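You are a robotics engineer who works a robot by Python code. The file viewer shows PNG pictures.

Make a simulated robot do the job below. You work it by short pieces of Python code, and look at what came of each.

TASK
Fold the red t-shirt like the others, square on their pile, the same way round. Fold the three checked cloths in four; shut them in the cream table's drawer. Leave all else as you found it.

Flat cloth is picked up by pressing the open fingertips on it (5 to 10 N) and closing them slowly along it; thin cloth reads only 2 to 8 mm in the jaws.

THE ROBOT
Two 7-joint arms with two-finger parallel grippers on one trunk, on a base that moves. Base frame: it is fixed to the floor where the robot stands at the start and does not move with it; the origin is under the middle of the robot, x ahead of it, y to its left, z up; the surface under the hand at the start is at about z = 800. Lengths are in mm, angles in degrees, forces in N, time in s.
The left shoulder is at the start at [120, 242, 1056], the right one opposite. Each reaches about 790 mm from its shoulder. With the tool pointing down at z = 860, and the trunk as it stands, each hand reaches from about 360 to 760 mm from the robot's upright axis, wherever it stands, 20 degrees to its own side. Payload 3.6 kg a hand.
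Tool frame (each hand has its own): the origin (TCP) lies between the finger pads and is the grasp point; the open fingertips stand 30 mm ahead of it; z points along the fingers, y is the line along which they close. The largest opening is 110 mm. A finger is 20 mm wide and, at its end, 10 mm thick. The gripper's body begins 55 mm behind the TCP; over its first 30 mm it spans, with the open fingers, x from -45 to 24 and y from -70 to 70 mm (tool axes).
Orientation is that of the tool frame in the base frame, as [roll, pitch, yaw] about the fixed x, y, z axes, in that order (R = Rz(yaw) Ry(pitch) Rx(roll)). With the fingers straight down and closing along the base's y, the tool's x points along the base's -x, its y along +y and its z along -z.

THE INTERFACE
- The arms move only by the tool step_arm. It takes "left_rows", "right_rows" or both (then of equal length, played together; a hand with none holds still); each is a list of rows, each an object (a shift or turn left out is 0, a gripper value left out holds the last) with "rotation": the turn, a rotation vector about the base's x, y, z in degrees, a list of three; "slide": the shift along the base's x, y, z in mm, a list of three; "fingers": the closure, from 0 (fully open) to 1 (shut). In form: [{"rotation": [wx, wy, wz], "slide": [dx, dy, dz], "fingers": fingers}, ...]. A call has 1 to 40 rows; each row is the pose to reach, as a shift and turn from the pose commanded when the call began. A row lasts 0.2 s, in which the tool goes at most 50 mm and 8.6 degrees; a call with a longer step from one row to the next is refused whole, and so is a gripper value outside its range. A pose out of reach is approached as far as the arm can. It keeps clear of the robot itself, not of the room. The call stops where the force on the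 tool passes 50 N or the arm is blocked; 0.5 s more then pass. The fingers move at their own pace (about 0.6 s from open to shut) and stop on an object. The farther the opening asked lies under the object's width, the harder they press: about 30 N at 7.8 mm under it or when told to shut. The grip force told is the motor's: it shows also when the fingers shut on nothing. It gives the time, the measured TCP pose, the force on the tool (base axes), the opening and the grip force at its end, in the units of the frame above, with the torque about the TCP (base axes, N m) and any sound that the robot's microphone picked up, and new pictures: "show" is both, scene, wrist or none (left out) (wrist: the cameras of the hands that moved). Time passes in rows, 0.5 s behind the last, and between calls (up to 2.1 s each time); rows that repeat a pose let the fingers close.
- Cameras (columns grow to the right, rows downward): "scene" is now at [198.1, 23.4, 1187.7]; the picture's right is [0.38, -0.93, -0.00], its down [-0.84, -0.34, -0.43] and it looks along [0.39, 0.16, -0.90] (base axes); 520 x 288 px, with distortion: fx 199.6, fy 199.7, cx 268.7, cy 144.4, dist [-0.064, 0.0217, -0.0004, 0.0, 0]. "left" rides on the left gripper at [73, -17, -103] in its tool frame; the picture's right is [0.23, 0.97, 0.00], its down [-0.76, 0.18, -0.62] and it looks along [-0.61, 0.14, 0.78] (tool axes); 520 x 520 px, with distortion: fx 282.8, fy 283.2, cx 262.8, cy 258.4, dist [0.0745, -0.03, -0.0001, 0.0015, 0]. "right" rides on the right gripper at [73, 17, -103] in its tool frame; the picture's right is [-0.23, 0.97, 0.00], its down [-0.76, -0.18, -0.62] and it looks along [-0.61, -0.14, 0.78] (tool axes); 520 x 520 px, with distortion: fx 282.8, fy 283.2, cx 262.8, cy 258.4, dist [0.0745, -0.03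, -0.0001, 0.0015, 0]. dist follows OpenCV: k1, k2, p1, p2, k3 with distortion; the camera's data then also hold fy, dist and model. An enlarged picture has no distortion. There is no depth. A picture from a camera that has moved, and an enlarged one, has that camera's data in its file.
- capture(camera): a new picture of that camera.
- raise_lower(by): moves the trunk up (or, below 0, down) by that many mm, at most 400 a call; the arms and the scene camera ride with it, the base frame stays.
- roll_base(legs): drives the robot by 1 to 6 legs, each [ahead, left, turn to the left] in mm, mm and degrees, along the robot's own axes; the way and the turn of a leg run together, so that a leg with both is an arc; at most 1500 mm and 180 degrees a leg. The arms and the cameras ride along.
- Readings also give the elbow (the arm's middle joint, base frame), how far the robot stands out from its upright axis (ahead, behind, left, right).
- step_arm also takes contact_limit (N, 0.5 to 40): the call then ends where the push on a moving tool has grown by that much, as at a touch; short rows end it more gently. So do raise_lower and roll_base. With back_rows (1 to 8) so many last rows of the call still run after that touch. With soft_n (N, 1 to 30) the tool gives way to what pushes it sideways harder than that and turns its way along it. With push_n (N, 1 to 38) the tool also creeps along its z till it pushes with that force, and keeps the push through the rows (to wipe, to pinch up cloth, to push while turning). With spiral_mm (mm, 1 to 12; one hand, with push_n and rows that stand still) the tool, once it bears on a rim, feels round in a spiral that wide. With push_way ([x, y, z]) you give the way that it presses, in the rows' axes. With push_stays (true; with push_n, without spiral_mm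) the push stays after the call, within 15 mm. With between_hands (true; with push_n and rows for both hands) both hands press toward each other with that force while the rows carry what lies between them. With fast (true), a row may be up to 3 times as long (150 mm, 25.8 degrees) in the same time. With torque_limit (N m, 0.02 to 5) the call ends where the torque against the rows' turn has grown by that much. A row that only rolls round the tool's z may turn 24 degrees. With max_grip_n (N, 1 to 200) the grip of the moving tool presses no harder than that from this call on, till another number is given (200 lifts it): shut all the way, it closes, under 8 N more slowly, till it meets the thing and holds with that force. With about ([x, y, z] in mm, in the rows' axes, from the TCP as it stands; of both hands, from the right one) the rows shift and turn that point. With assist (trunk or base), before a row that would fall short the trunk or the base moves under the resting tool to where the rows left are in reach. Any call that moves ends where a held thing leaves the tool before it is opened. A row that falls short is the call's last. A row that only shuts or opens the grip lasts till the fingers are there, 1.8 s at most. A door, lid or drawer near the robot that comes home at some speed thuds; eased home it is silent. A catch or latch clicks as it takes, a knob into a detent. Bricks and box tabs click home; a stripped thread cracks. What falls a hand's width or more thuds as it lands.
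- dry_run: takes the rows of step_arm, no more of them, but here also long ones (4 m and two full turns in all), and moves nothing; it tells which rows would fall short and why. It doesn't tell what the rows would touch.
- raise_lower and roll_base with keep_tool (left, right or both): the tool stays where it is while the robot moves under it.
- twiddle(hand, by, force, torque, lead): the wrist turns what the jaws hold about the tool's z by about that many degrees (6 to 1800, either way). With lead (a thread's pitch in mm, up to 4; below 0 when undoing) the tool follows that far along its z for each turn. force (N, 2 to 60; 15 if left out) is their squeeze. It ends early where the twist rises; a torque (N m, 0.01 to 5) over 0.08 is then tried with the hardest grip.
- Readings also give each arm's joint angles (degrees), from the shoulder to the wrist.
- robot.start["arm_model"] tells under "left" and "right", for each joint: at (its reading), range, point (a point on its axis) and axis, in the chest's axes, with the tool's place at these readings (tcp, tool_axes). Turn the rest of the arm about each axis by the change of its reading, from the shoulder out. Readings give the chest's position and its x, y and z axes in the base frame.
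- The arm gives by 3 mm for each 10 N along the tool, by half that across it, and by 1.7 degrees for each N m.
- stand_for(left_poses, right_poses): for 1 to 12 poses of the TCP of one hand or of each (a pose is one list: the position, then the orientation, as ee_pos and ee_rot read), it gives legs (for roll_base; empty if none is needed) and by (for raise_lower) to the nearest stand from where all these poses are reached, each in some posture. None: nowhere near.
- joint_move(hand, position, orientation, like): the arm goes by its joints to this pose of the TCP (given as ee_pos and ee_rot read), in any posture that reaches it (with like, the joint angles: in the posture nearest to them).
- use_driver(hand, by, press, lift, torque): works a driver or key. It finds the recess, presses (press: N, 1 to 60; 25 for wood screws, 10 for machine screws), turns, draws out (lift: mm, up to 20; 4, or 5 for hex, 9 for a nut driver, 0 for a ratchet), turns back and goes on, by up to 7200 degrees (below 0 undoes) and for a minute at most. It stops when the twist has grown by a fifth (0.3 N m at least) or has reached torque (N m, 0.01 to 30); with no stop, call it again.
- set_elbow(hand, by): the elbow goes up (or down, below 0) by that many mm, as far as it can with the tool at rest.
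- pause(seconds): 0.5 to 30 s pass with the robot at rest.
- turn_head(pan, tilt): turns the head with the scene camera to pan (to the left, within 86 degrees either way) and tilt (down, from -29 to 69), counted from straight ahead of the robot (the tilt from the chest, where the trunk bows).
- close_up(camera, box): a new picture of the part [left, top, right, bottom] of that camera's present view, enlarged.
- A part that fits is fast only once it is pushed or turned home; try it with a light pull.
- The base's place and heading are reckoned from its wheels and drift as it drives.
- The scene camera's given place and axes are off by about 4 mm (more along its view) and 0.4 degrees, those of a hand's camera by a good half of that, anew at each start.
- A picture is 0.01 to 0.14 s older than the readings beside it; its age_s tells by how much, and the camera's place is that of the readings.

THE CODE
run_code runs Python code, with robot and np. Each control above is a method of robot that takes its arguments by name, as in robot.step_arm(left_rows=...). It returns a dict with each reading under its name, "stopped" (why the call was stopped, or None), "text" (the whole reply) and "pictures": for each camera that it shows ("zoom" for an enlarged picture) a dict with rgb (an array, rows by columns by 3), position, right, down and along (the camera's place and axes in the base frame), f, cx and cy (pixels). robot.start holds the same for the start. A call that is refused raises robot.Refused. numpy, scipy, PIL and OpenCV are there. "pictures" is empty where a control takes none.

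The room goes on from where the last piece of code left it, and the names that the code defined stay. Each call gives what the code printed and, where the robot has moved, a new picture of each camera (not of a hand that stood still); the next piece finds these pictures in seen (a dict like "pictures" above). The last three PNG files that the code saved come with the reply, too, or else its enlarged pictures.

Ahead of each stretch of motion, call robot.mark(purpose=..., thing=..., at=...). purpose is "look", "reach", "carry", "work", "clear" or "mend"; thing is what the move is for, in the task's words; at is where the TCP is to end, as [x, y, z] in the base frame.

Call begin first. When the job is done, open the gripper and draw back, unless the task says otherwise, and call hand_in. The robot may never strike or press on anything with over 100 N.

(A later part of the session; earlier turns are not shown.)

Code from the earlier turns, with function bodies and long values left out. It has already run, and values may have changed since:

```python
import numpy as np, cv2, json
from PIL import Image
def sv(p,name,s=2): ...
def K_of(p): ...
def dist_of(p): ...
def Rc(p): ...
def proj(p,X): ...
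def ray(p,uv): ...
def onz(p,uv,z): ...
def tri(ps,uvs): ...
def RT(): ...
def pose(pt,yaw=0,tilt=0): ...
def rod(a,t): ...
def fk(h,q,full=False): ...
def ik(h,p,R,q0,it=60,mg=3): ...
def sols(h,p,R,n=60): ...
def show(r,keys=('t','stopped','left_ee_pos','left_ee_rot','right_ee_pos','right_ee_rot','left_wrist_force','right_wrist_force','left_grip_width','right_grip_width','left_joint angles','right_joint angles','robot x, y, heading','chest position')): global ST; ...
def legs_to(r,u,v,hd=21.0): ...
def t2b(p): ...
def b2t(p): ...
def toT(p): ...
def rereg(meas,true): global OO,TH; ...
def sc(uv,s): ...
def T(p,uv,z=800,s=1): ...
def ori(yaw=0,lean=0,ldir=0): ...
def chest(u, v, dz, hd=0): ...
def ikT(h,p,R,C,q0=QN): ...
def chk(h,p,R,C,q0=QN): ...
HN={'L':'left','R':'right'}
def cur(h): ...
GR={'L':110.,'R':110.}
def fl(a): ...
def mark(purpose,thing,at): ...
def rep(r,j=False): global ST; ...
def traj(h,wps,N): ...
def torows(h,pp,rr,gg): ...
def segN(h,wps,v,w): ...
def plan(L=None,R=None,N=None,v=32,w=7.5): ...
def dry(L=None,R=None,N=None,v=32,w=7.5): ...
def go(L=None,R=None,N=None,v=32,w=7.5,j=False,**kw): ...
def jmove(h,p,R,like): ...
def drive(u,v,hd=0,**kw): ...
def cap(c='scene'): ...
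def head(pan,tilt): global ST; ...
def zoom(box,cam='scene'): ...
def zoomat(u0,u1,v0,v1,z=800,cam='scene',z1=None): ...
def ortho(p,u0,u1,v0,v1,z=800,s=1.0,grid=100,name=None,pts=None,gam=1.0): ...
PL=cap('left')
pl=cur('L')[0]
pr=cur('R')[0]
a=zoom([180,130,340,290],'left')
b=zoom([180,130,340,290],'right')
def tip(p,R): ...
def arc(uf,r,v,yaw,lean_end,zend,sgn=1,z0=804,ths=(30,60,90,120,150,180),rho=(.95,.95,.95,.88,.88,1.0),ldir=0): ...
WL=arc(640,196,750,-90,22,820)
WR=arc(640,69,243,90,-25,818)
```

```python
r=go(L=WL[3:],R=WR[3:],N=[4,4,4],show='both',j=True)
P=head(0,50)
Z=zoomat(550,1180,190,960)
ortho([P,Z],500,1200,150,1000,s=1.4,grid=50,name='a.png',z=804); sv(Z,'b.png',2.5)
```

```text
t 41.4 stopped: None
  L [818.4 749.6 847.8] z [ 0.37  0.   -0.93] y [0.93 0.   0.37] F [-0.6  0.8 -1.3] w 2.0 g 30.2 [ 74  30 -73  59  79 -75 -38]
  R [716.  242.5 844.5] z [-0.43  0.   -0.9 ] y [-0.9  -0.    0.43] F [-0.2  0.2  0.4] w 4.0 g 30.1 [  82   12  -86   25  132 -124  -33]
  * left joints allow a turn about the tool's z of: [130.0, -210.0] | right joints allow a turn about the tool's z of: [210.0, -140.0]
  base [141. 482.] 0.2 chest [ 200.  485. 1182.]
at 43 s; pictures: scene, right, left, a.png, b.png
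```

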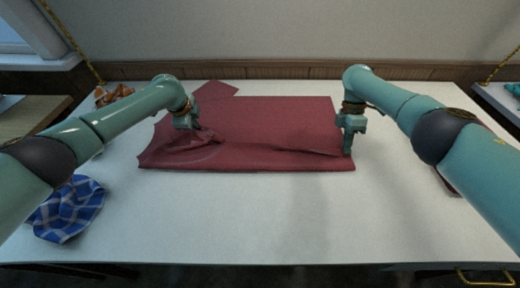

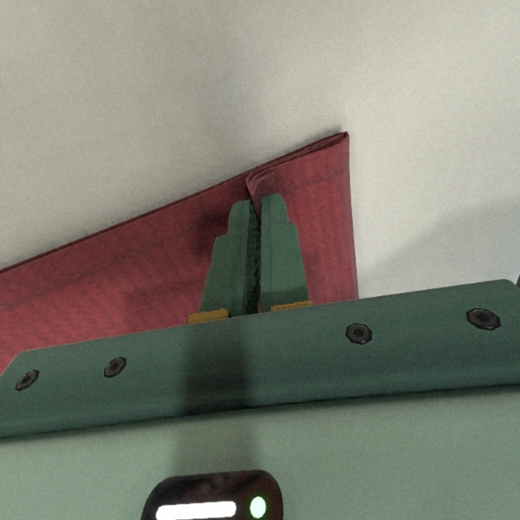

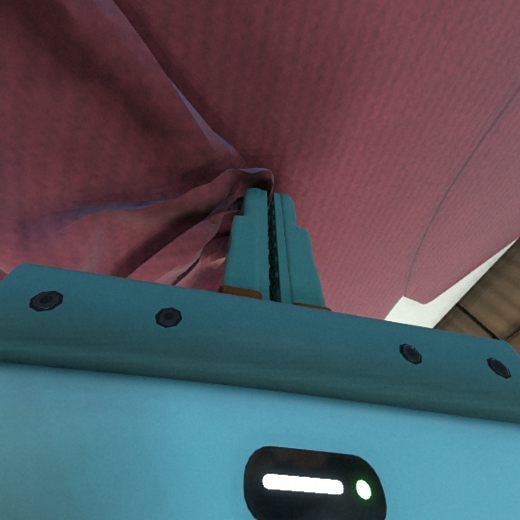

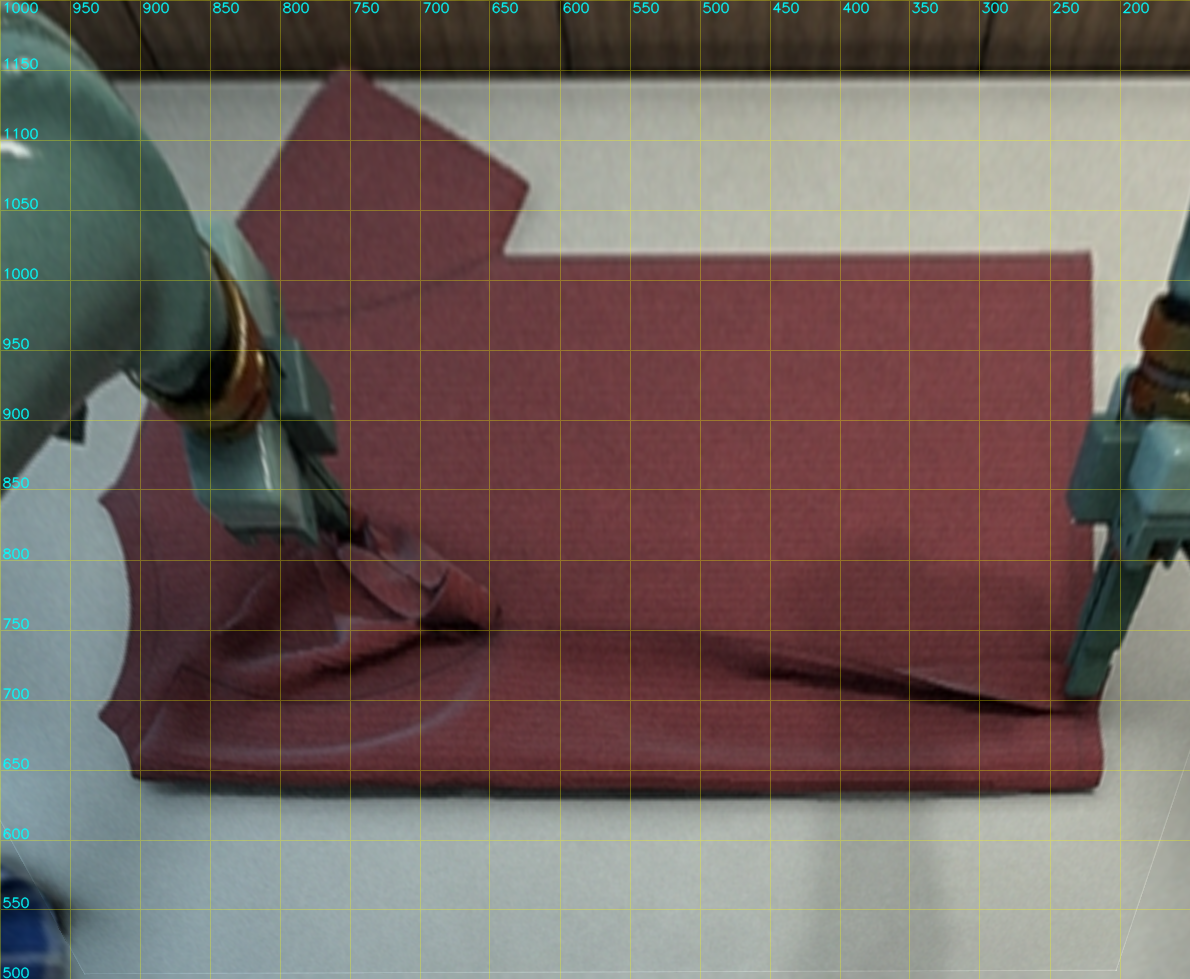

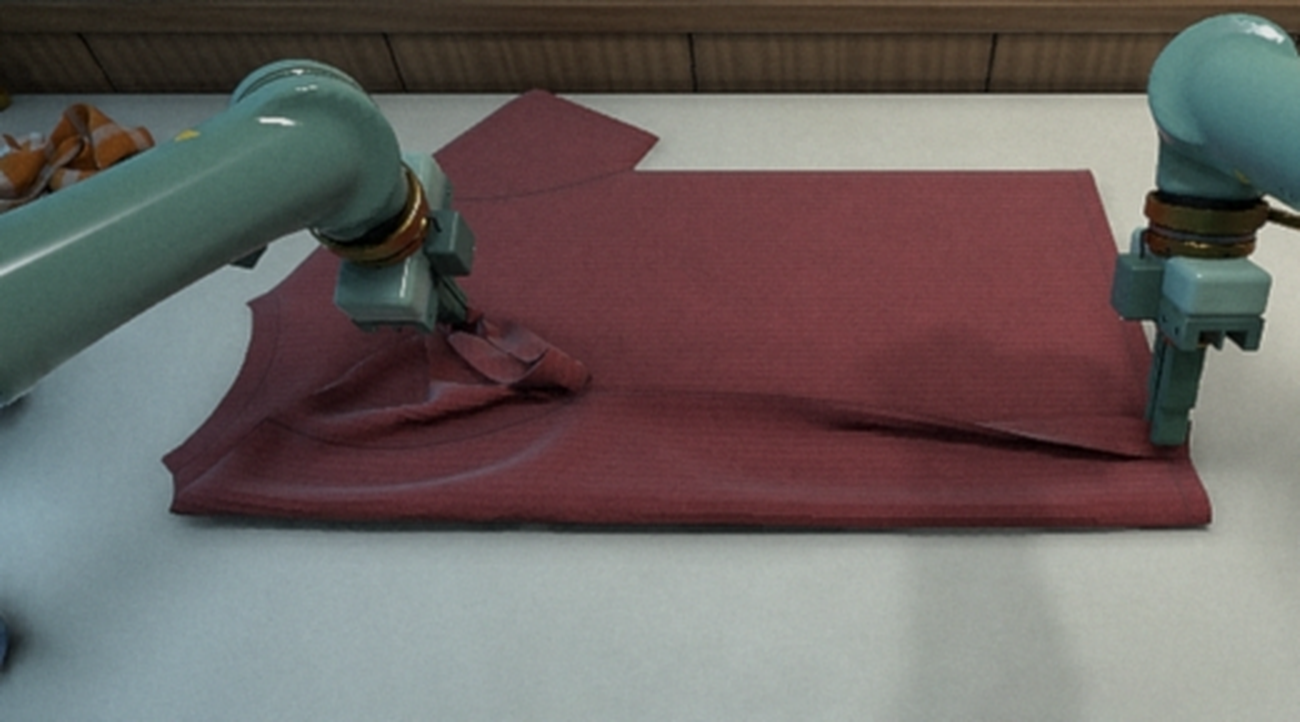

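```python
pl,Rl=cur('L');pr,Rr=cur('R')
WL=[(pl+[12,0,-2],None,0),(pl+[26,0,2],None,30),(pl+[56,0,2],None,30),(pl+[40,20,70],None,36)]
WR=[(pr+[2,0,-2],None,0),(pr+[16,0,-6],None,30),(tip([745,243,816],ori(90,-10)),ori(90,-10),30),([745,230,915],ori(90,0),36)]
dry(L=WL,R=WR)
mark('clear','red t-shirt',WL[-1][0])
r=go(L=WL,R=WR,N=[1,3,3,3],show='both')
Z=zoomat(550,1180,190,960); sv(Z,'b.png',2.5)
```

```text
dry: right hand would fall short: row 2, 3 (row 2: the arm is stretched; short by 14.0 mm and 0.0 degrees; another posture of the arm reaches the last pose; with assist the robot looks for a place from which the rows are in reach)
t 43.9 stopped: None
  L [839.5 750.  848.2] z [ 0.38  0.   -0.93] y [0.93 0.   0.38] F [-0.   1.  -1.4] w 20.0 g 0.0 
  R [719.8 242.2 841.8] z [-0.43 -0.   -0.9 ] y [-0.9  -0.    0.43] F [0.2 0.  0.3] w 20.0 g 0.1 
  * right hand out of reach, approached as far as the arm can: row 3 (row 3: the arm is stretched; short by 8.0 mm and 0.0 degrees) | left joints allow a turn about the tool's z of: [120.0, -220.0] | right joints allow a turn about the tool's z of: [210.0, -130.0]
at 44 s; pictures: scene, right, left, b.png
```

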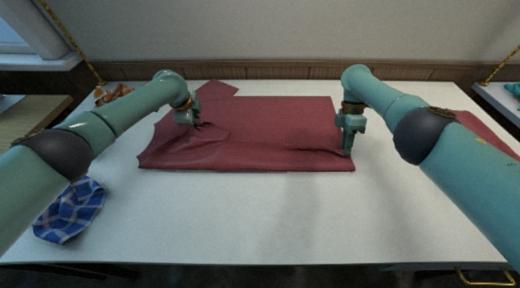

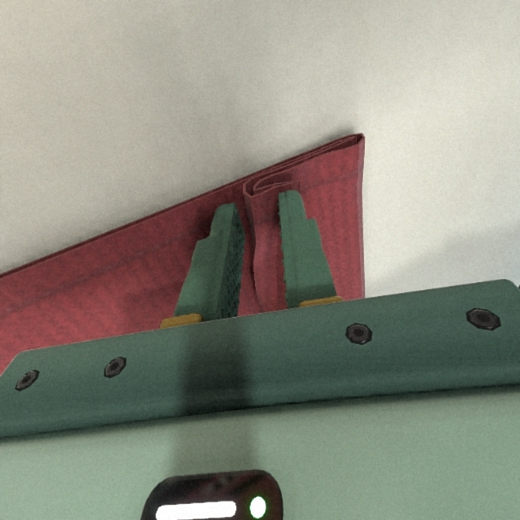

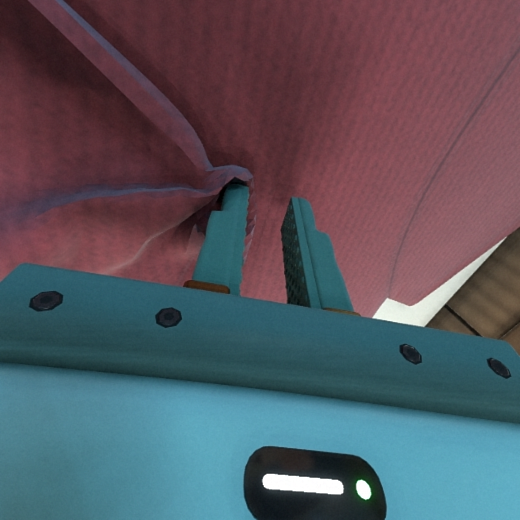

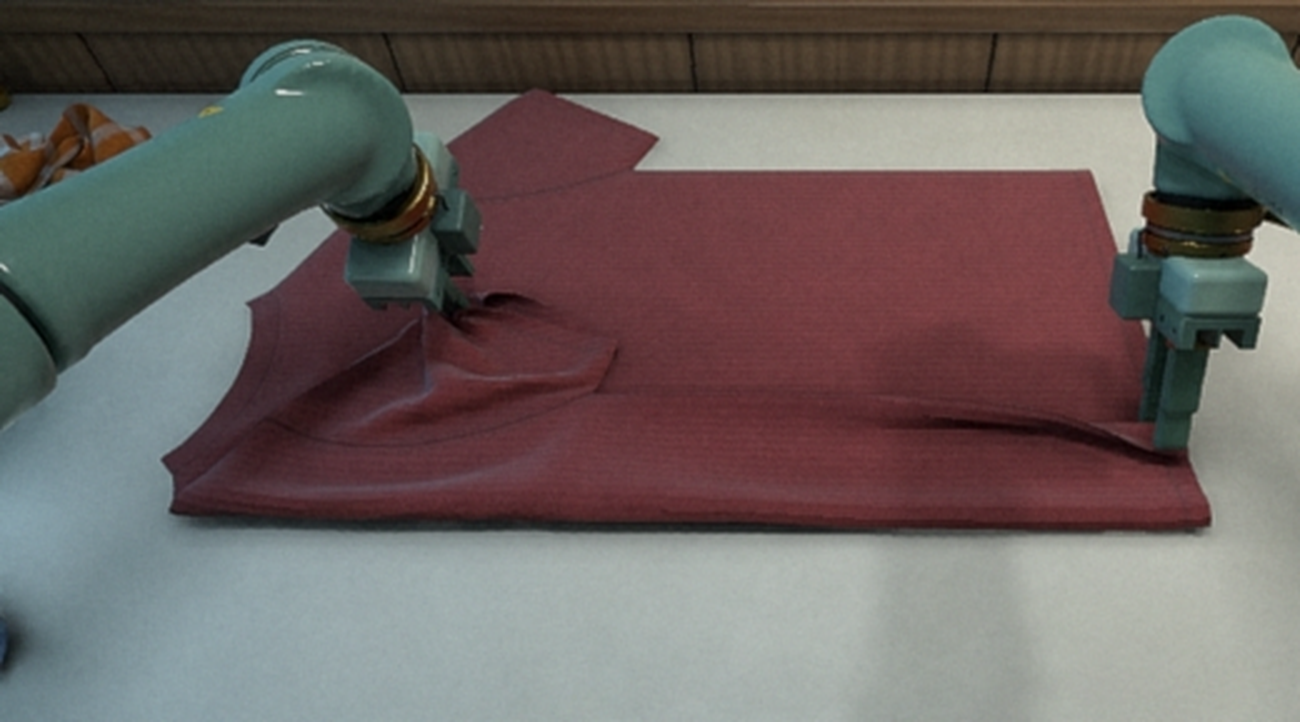

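```python
def go(L=None,R=None,N=None,v=32,w=7.5,j=False,check=True,**kw):
    TR=plan(L,R,N,v,w);n=len(list(TR.values())[0][0])
    if check:
        k=max(1,int(np.ceil(n/40)))
        d=robot.dry_run(**{HN[h]+'_rows':torows(h,*TR[h])[::-1][::k][::-1] for h in TR})['text']
        if not d.startswith('every row'): raise RuntimeError('not moved; '+d)
    for a in range(0,n,40):
        r=robot.step_arm(**{HN[h]+'_rows':torows(h,*[x[a:a+40] for x in TR[h]]) for h in TR},**kw)
        for h in TR:GR[h]=float(TR[h][2][min(a+40,n)-1])
        rep(r,j)
        if r['stopped'] or 'out of reach' in r['text']:
            for h in TR:
                if r[HN[h]+'_grip_force']<5:GR[h]=r[HN[h]+'_grip_width']
            r['short']=True;break
    return r
_rep=rep
def rep(r,j=False):
    r['text']='\n'.join(l for l in r['text'].split('\n') if 'joints allow' not in l);return _rep(r,j)
GR['L']=GR['R']=20.
pl,Rl=cur('L');pr,Rr=cur('R')
WL=[(pl+[15,0,0],None,30),(pl+[45,0,0],None,30),(pl+[10,25,70],ori(-90,15),36)]
WR=[(tip([720,243,814],ori(90,-12)),ori(90,-12),30),(tip([756,243,814],ori(90,0)),ori(90,0),30),([735,230,910],ori(90,0),36)]
r=go(L=WL,R=WR,N=[2,3,3],show='both')
Z=zoomat(550,1180,190,960); sv(Z,'b.png',2.5)
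```

```text
Traceback (most recent call last):
  File "code22", line 24, in <module>
    r=go(L=WL,R=WR,N=[2,3,3],show='both')
  File "code22", line 7, in go
    if not d.startswith('every row'): raise RuntimeError('not moved; '+d)
                                      ^^^^^^^^^^^^^^^^^^^^^^^^^^^^^^^^^^^
RuntimeError: not moved; left hand would fall short: row 4, 5, 6 (row 4: the arm is stretched; short by 6.0 mm and 0.0 degrees; another posture of the arm reaches the last pose; with assist the robot looks for a place from which the rows are in reach)
at 44 s; pictures: scene
```

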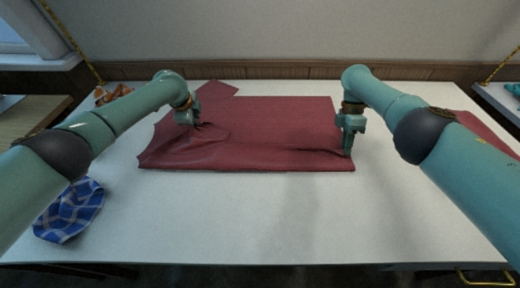

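```python
WL=[(pl+[15,0,0],None,30),(tip([895,750,821],ori(-90,30)),ori(-90,30),30),(pl+[-10,25,70],ori(-90,20),36)]
WR=[(tip([720,243,814],ori(90,-12)),ori(90,-12),30),(tip([756,243,814],ori(90,0)),ori(90,0),30),([725,230,910],ori(90,0),36)]
r=go(L=WL,R=WR,N=[2,3,3],show='both')
Z=zoomat(550,1180,190,960); sv(Z,'b.png',2.5)
```

```text
t 46.1 stopped: None
  L [829.6 774.5 917.7] z [ 0.35  0.   -0.94] y [ 0.94 -0.    0.35] F [-0.7  0.9 -1.9] w 35.2 g 0.1 
  R [725.4 230.4 909.5] z [ 0. -0. -1.] y [-1.  0. -0.] F [0.1 0.5 0. ] w 35.2 g 0.0
at 46 s; pictures: scene, right, left, b.png
```

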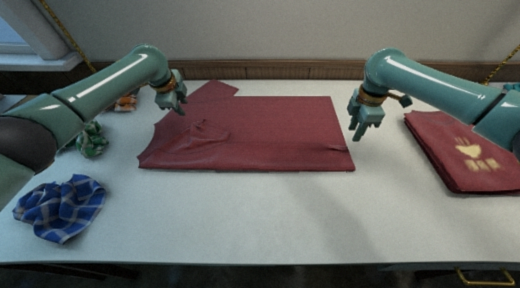

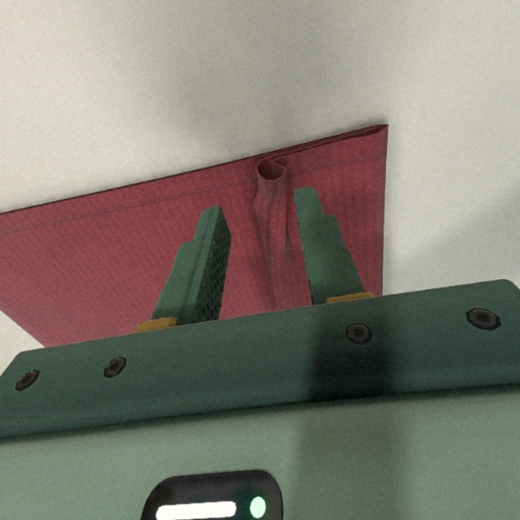

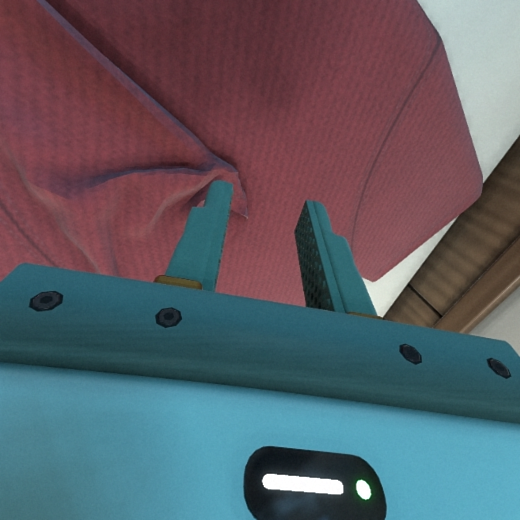

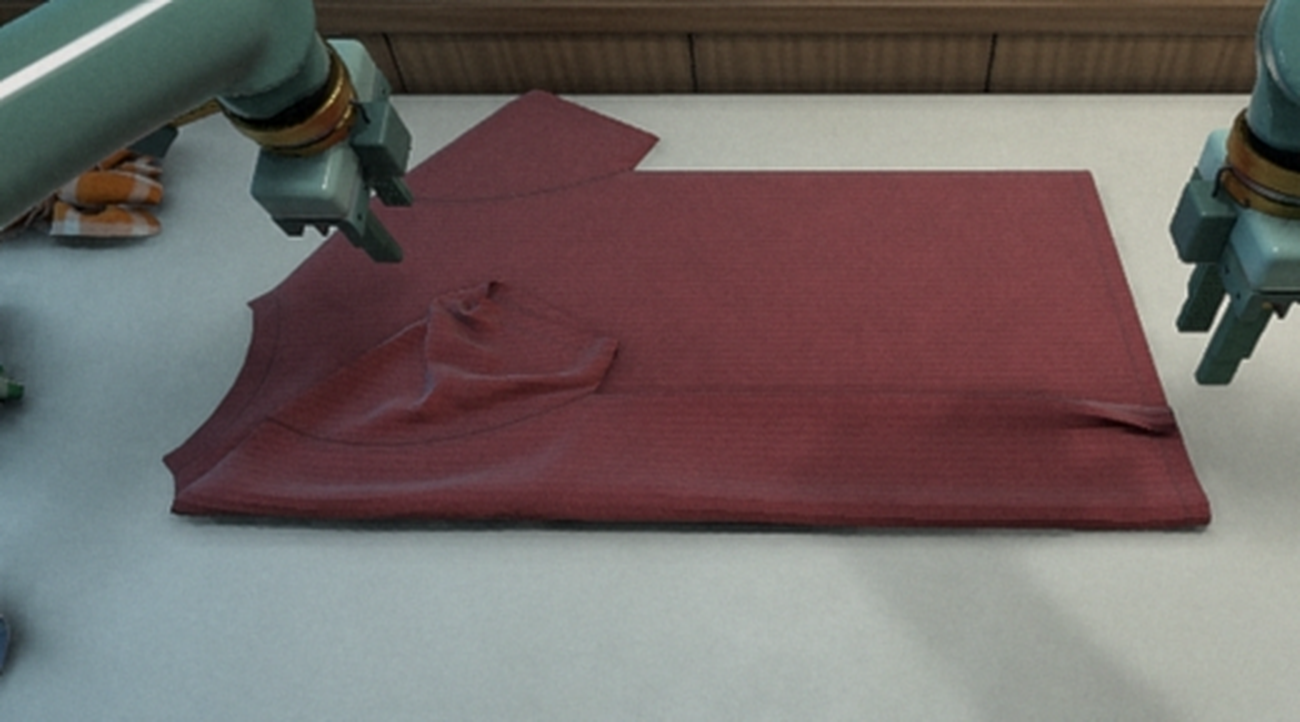

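```python
im=cv2.resize((255*(PL['rgb'][30:290,0:180]/255.)**.7).astype(np.uint8),None,fx=4,fy=4,interpolation=cv2.INTER_CUBIC)
a=np.linspace(0,2*np.pi,200)
for rad,zz,col in[(280,250,(255,0,0)),(200,400,(0,255,0)),(150,600,(255,255,0)),(130,800,(255,0,255)),(180,800,(255,255,255))]:
    uv=proj(PL,np.c_[141+rad*np.cos(a),482+rad*np.sin(a),np.full(200,zz)])
    for q in uv: cv2.circle(im,(int(q[0]*4),int((q[1]-30)*4)),2,col,-1)
Image.fromarray(im).save('a.png')
```

```text
at 46 s; pictures: a.png
```

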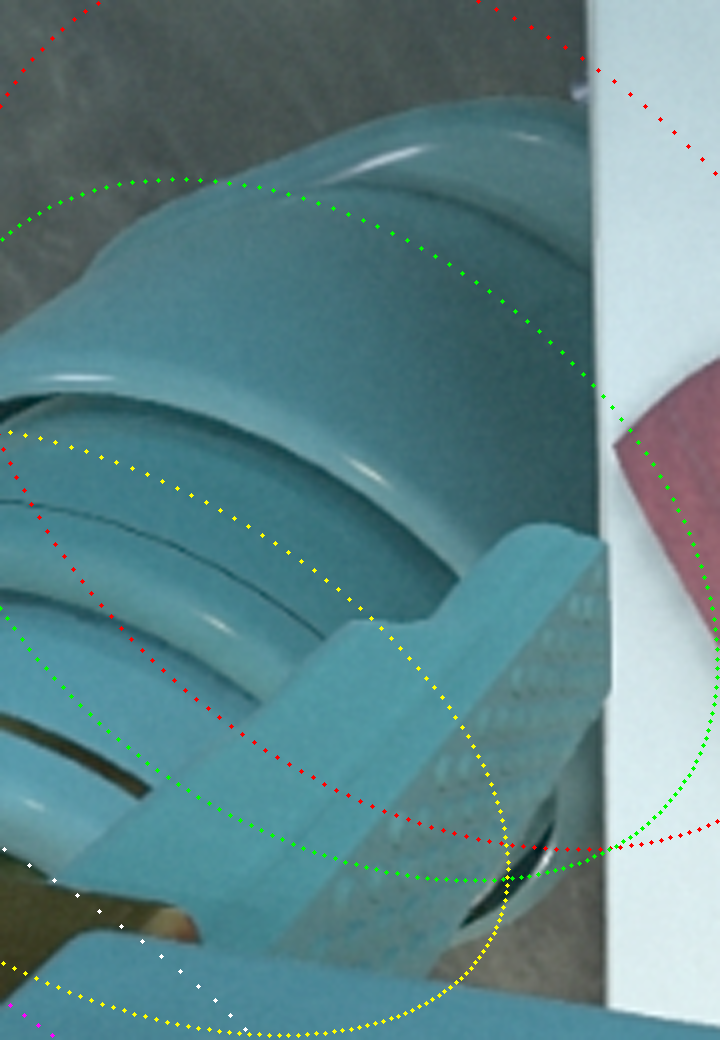

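```python
PR=cap('right');PL=cap('left')
ortho([PR],600,820,180,400,s=4,grid=20,name='a.png',z=810)
Zr=zoom([220,110,400,290],'right');sv(Zr,'b.png',1.5)
print(T(Z,[[172,510],[300,515],[600,520],[1210,520],[164,460],[248,302],[1090,171],[636,170],[540,90]],806,2.5))
```

```text
[[ 645.  902.  806.]
 [ 641.  816.  806.]
 [ 638.  618.  806.]
 [ 639.  216.  806.]
 [ 686.  926.  806.]
 [ 842.  927.  806.]
 [1015.  222.  806.]
 [1015.  637.  806.]
 [1147.  749.  806.]]
at 46 s; pictures: a.png, b.png
```

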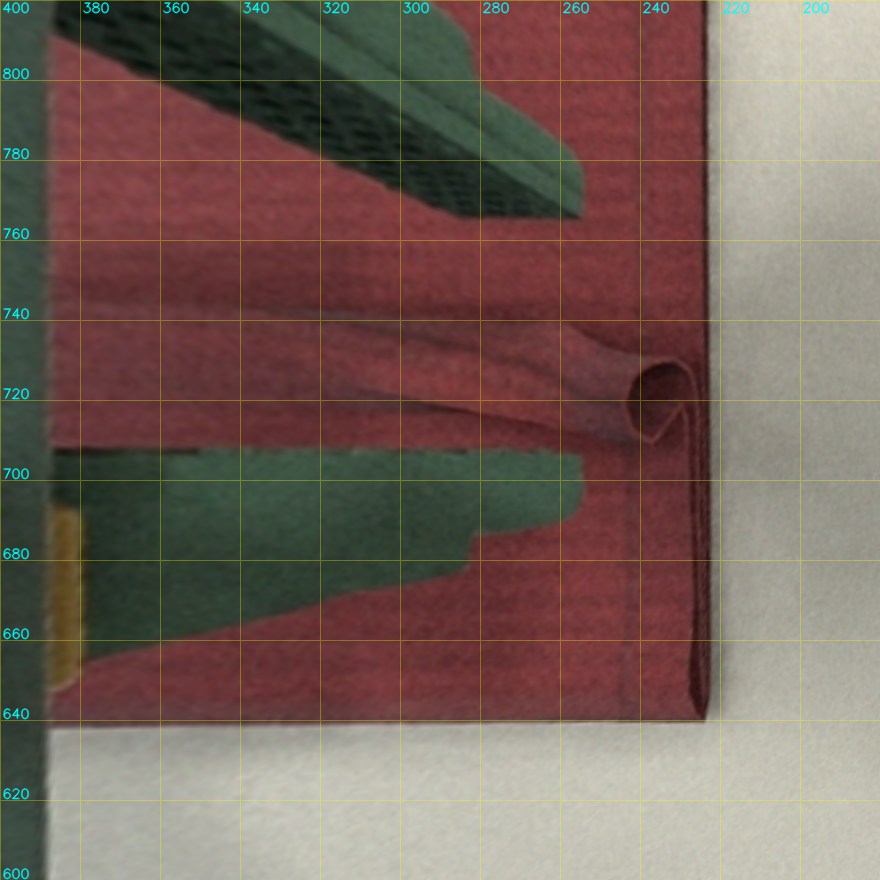

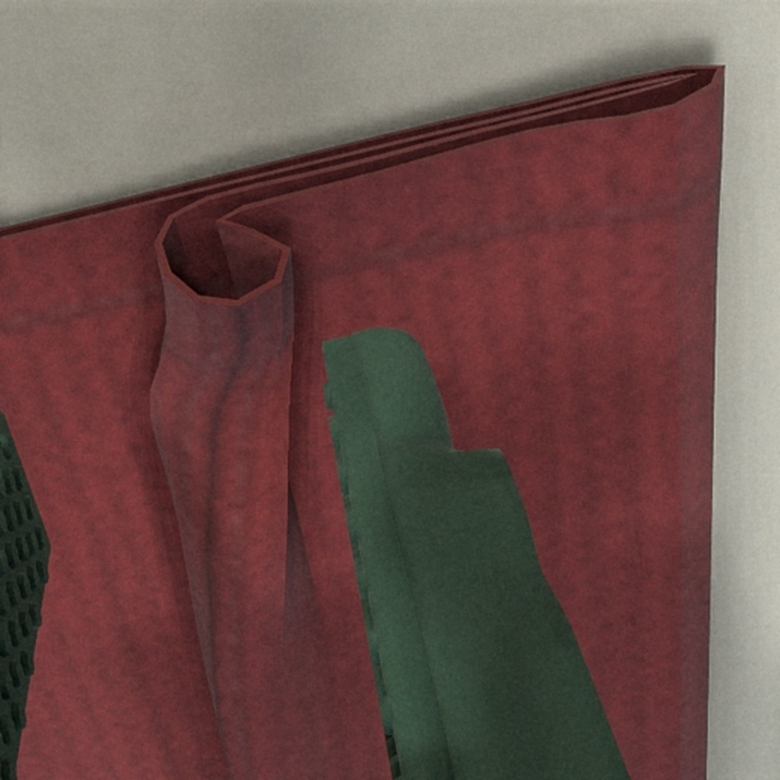

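```python
mark('work','red t-shirt: smooth hem corner',[770,238,840])
RL=ori(-90,9);RR=ori(90,9)
WR=[([690,238,862],ori(90),8),([688,238,840.5],None,8),([768,238,839.5],None,8),([735,240,880],None,30),(tip([650,245,835],RR),RR,44)]
WL=[([780,810,925],ori(-90,18),40),([750,830,920],ori(-90,16),42),([700,860,900],ori(-90,12),44),([670,872,885],ori(-90,10),44),(tip([653,875,838],RL),RL,44)]
r=go(L=WL,R=WR,N=[3,2,5,2,4],show='both')
PR=cap('right');PL=cap('left')
a=ortho([PL],580,800,780,960,s=3,grid=20,z=806);b=ortho([PR],580,800,180,360,s=3,grid=20,z=806);sv(np.hstack([a,b]),'a.png',1)
```

```text
t 49.8 stopped: None
  L [648.3 875.4 867.6] z [ 0.15 -0.   -0.99] y [0.99 0.   0.15] F [ 0.4  0.8 -1.9] w 44.0 g 0.2 
  R [644.7 245.1 865.5] z [ 0.15  0.   -0.99] y [-0.99 -0.   -0.15] F [-0.1  0.  -0.1] w 44.4 g 0.0
at 50 s; pictures: scene, right, left, a.png
```

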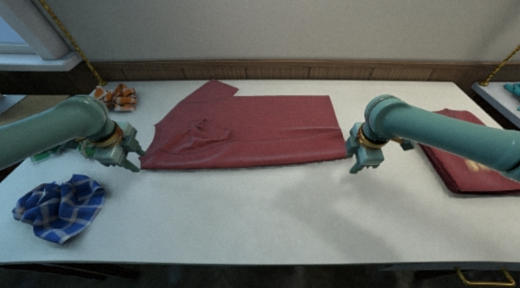

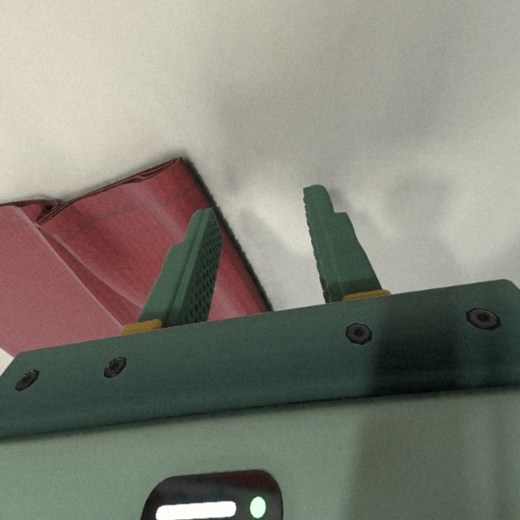

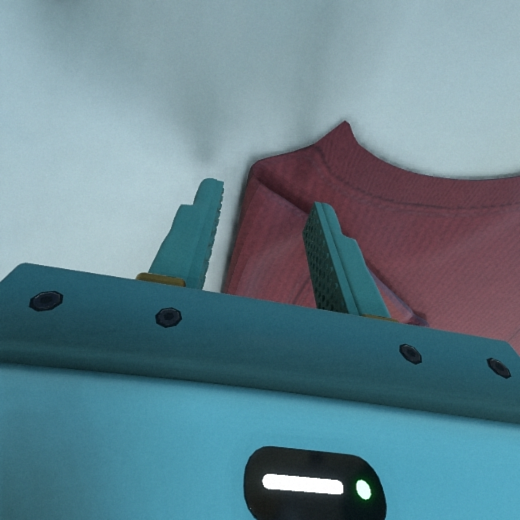

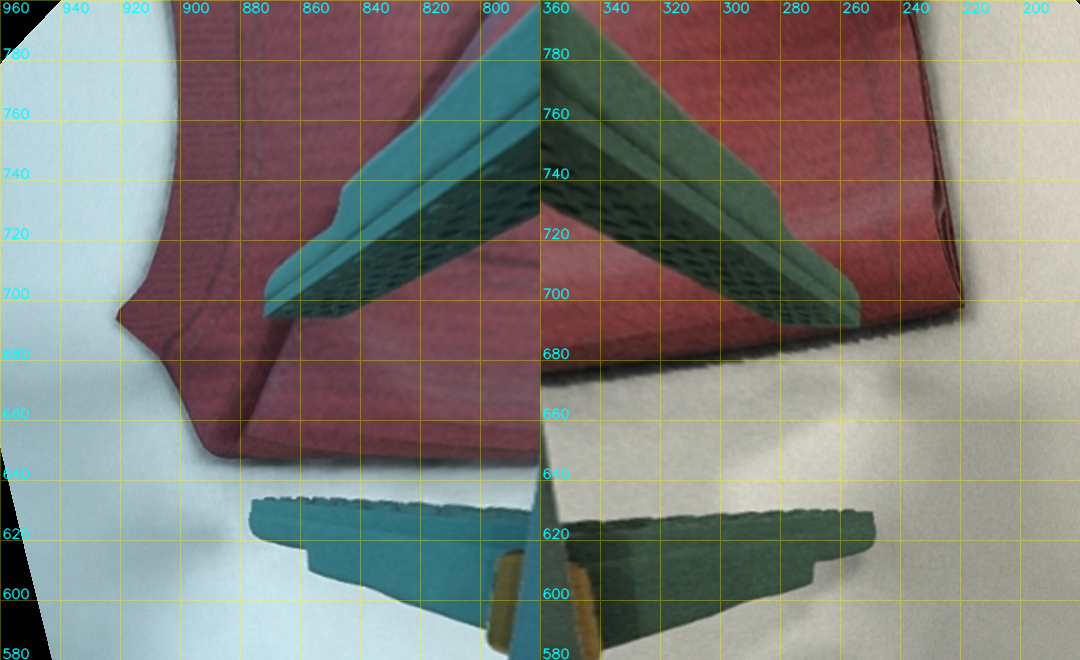

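```python
Z=zoomat(600,1050,190,600); sv(Z,'b.png',2.5)
Zr=zoom([0,120,260,380],'right');sv(Zr,'a.png',1.8)
```

```text
at 50 s; pictures: b.png, a.png
```

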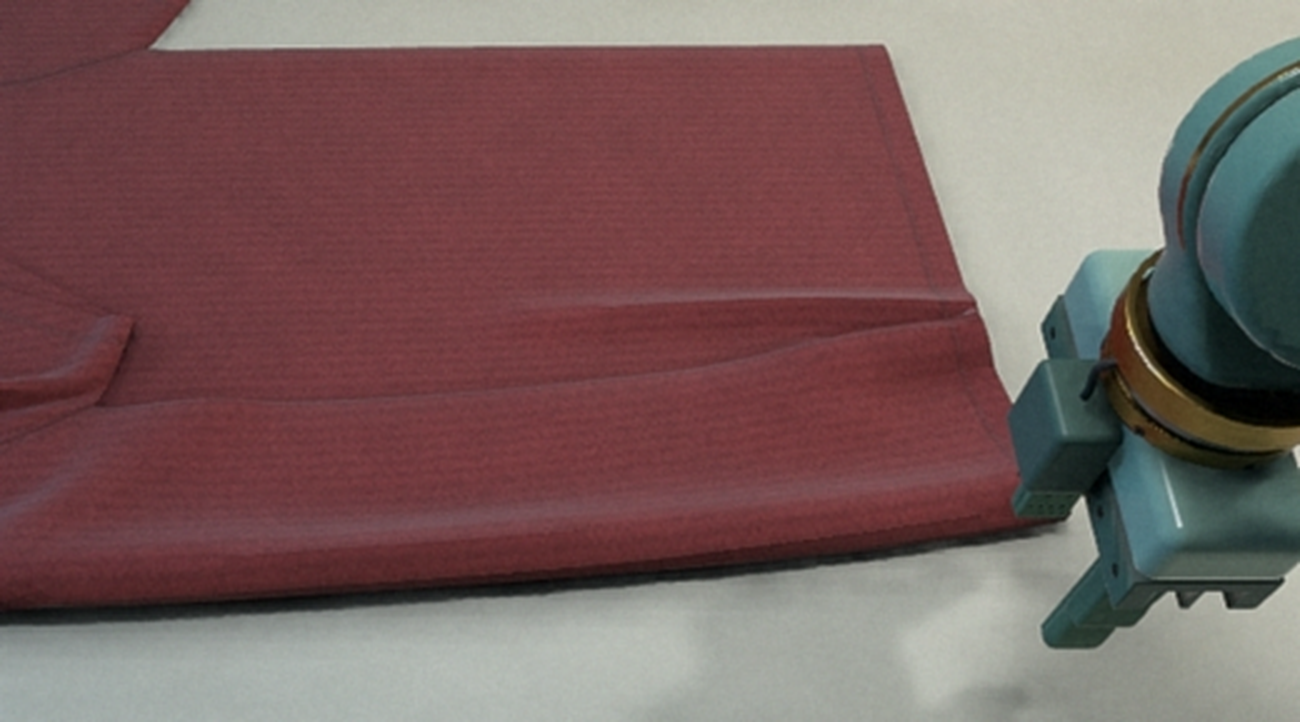

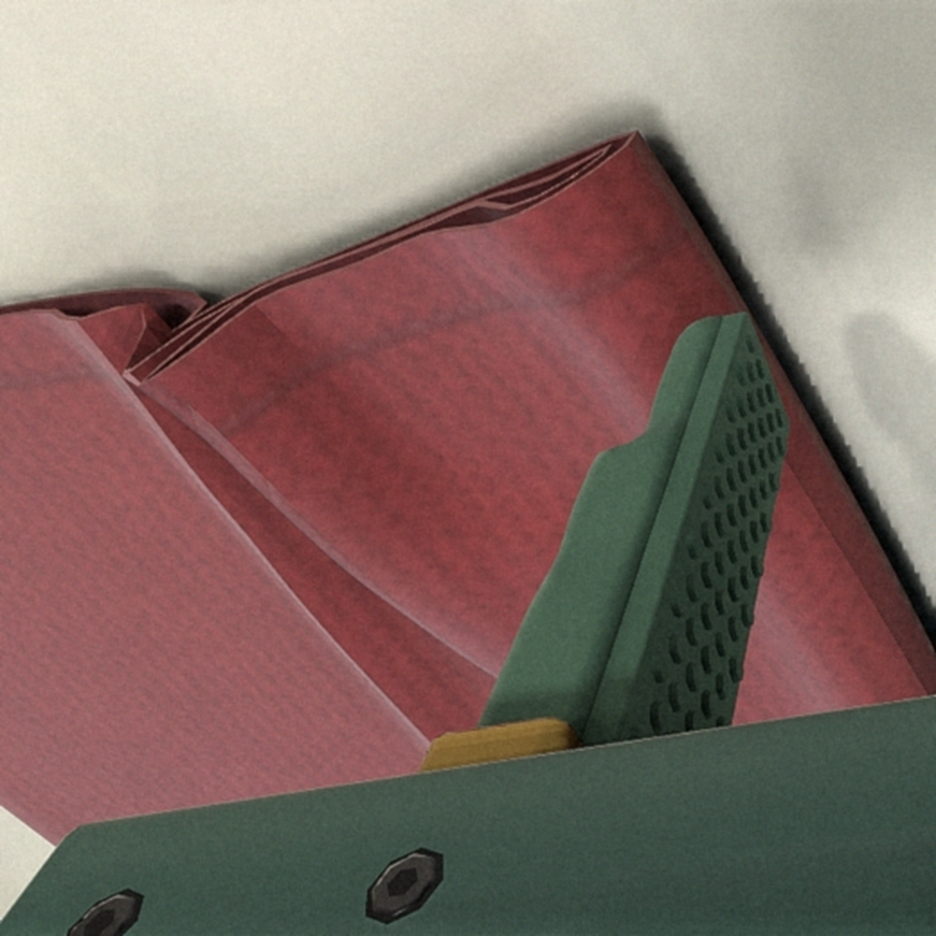

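```python
mark('reach','red t-shirt: near fold edge',[655,870,840])
RL=ori(-90,8);RR=ori(90,8)
go(L=[(tip([654,868,828],RL),RL),(tip([655,866,813],RL),)],R=[(tip([696,248,836],RR),RR),(tip([700,248,815],RR),)],N=[2,2])
def pinch(hs,shift=None,push=6,n=7,settle=4,show='wrist',end=0):
    """press, then close slowly; shift: per hand vector moved while closing"""
    W={}
    for h in hs:
        p=cur(h)[0];s=np.zeros(3) if not shift else np.array(shift[h],float)
        W[h]=[(p,),(p+s,None,max(3,end)),(None,None,end)]
    return go(**W,N=[settle,n,1],push_n=push,show=show)
r=pinch('LR',{'L':[16,0,2.2],'R':[16,0,2.2]},settle=5)
a=zoom([160,110,360,310],'left');b=zoom([160,110,360,310],'right')
sv(np.hstack([a['rgb'],b['rgb']]),'a.png',1)
```

```text
t 51.1 stopped: None
  L [651.2 866.  843.2] z [ 0.13 -0.   -0.99] y [ 0.99 -0.01  0.13] F [-0.2  0.9 -1.7] w 44.0 g 0.0 
  R [695.7 247.7 844.1] z [ 0.14  0.   -0.99] y [-0.99  0.   -0.14] F [0.2 0.1 0.1] w 44.4 g 0.0 
t 59.4 stopped: None
  L [669.2 865.7 836.1] z [ 0.14 -0.01 -0.99] y [ 0.99 -0.    0.14] F [-1.8  1.2  7.6] w 4.0 g 30.2 
  R [713.8 248.1 835.6] z [ 0.14  0.   -0.99] y [-0.99 -0.   -0.14] F [0.2 1.5 4.6] w 4.8 g 8.8
at 59 s; pictures: scene, right, left, a.png
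```

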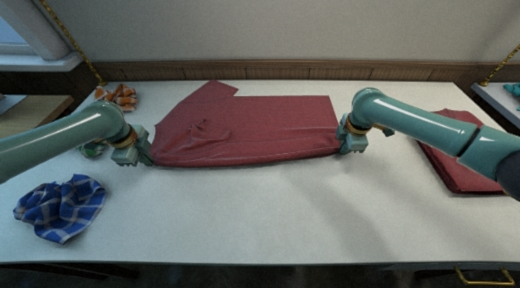

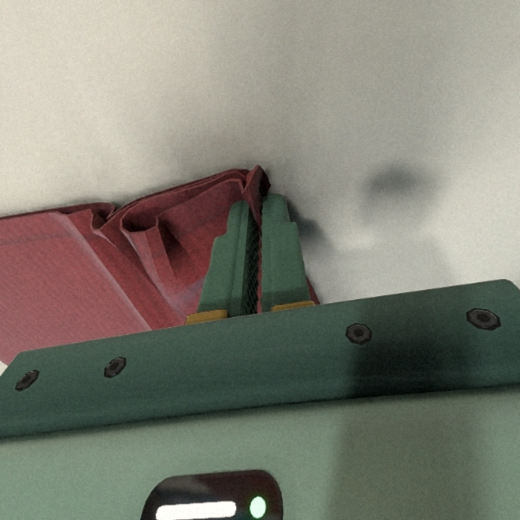

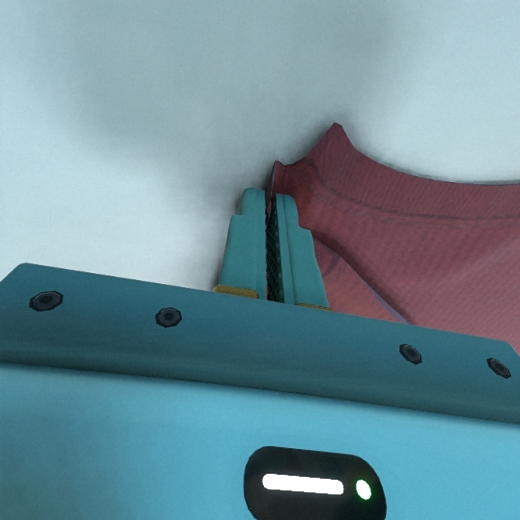

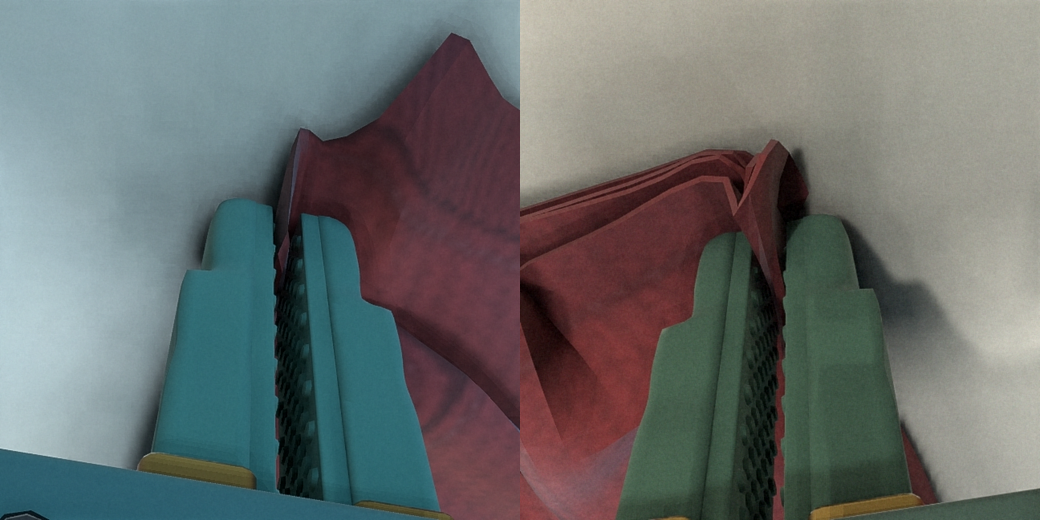

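```python
mark('carry','red t-shirt: draw nearer',[425,866,842])
R1=ori(-90,-6);R2=ori(90,-6)
WL=[(tip([665,866,810],RL),),(tip([424,868,810],R1),R1)]
WR=[(tip([665,246,810],RR),),(tip([424,246,810],R2),R2)]
r=go(L=WL,R=WR,N=[3,12],show='both',j=True)
Z=zoomat(400,950,190,960); P=cap()
ortho([P,Z],350,1000,150,1000,s=1.4,grid=50,name='a.png',z=804); sv(Z,'b.png',2.5)
```

```text
t 62.8 stopped: None
  L [426.1 867.6 836.8] z [-0.1   0.01 -0.99] y [ 0.99  0.   -0.1 ] F [0.7 0.1 0.2] w 3.6 g 30.0 [ 55  88 -80 130  94 -83 -20]
  R [426.4 245.4 837.8] z [-0.1 -0.  -1. ] y [-1.   0.   0.1] F [0.3 1.  1.8] w 4.8 g 8.6 [  64   64  -90  138   93 -100   17]
  base [141. 482.] 0.2 chest [ 200.  485. 1182.]
at 63 s; pictures: scene, right, left, a.png, b.png
```

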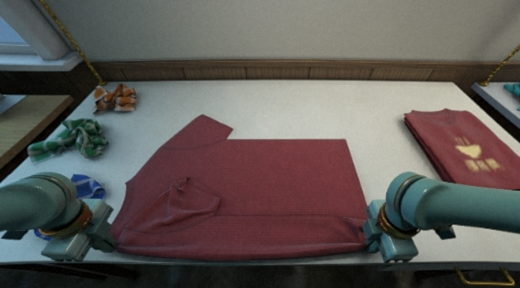

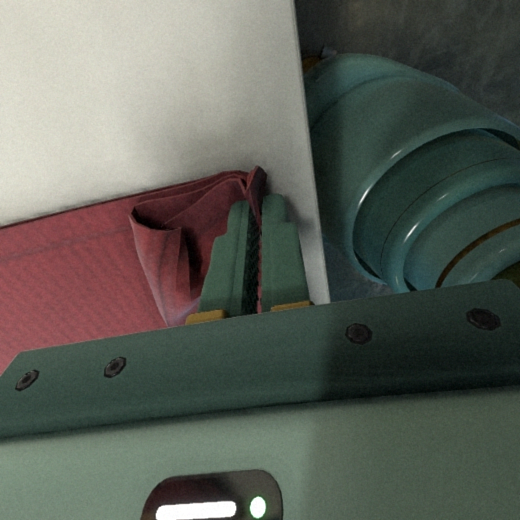

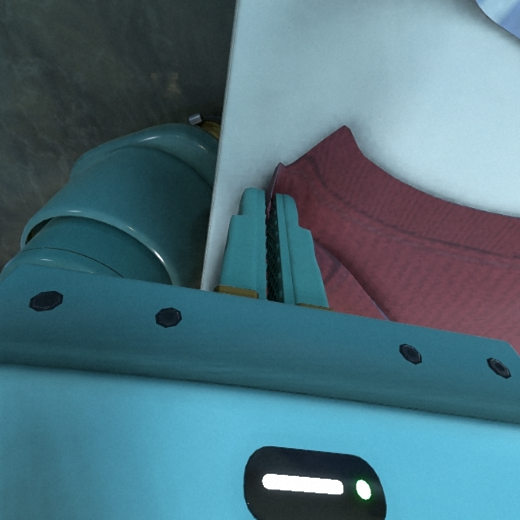

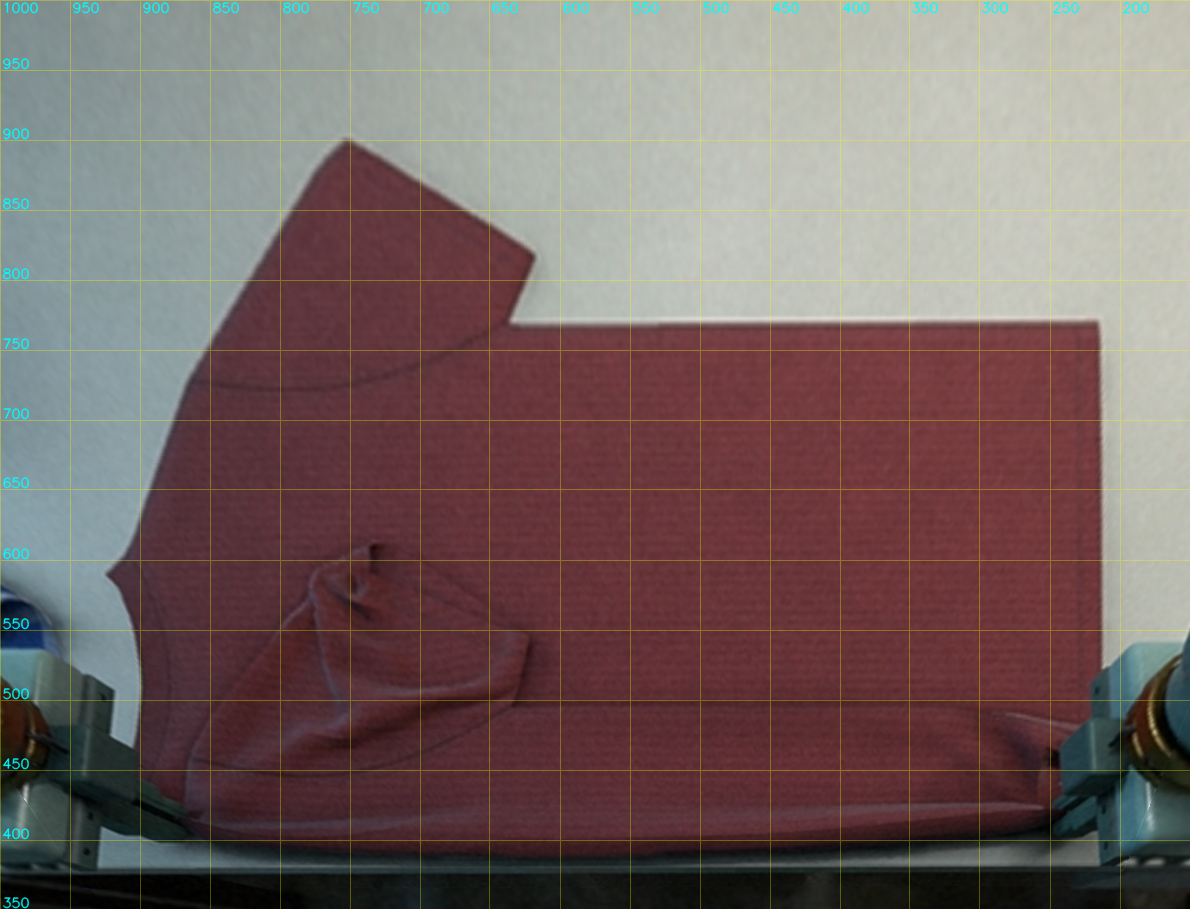

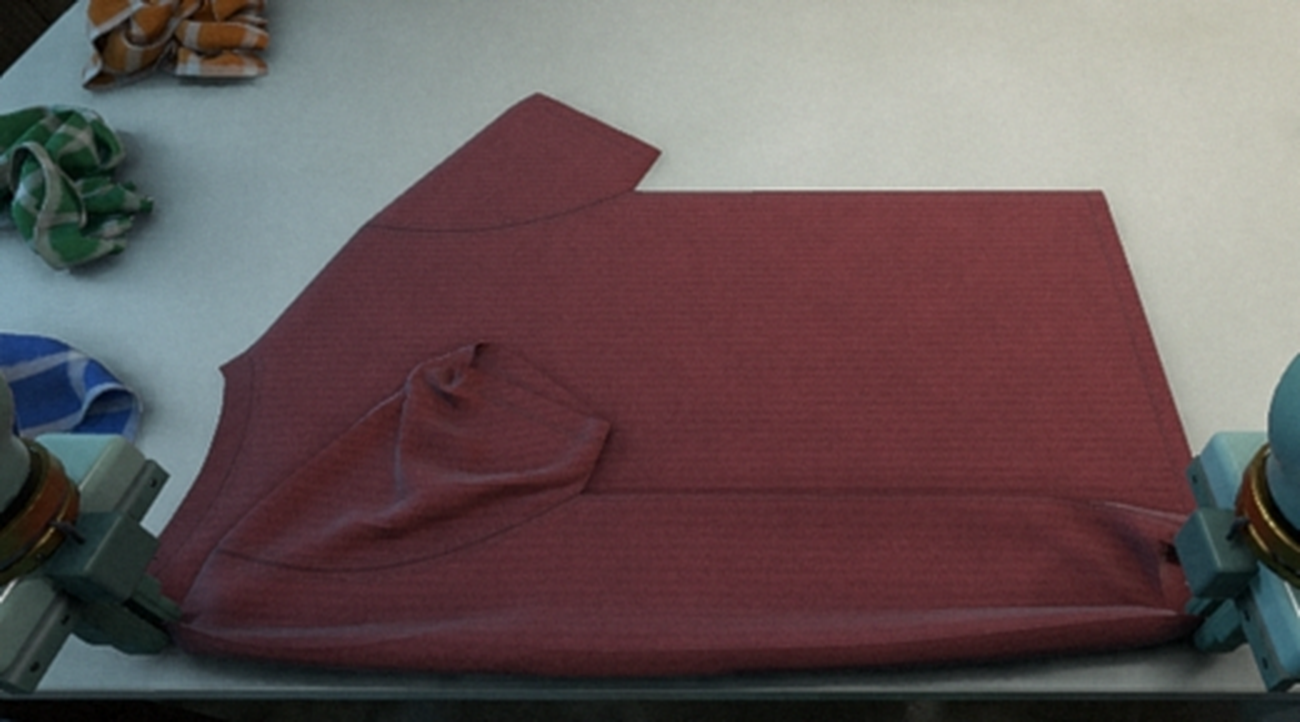

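```python
mark('clear','red t-shirt',[520,830,900])
pl,_=cur('L');pr,_=cur('R')
WL=[(pl+[-14,0,5],ori(-90,-10),34),(pl+[0,0,45],None,34),([540,840,905],ori(-90,0),36)]
WR=[(pr+[-8,0,6],ori(90,-12),30),(pr+[6,0,45],None,34),([500,245,900],ori(90,0),36)]
r=go(L=WL,R=WR,N=[3,2,3],show='both',j=True)
Z=zoomat(380,700,190,960); sv(Z,'b.png',2.5)
Zr=zoom([130,60,390,320],'right');sv(Zr,'a.png',1.8)
```

```text
t 65.5 stopped: None
  L [541.4 840.3 903.9] z [-0.01 -0.   -1.  ] y [ 1.    0.   -0.01] F [ 0.1  0.9 -1.8] w 35.2 g 0.0 [  68   74  -72  119  109 -101  -14]
  R [501.3 245.4 899.6] z [-0.01  0.   -1.  ] y [-1.    0.    0.01] F [0.4 0.4 0. ] w 35.6 g 0.0 [  76   62  -84  133  106 -105   14]
  base [141. 482.] 0.2 chest [ 201.  485. 1182.]
at 65 s; pictures: scene, right, left, b.png, a.png
```

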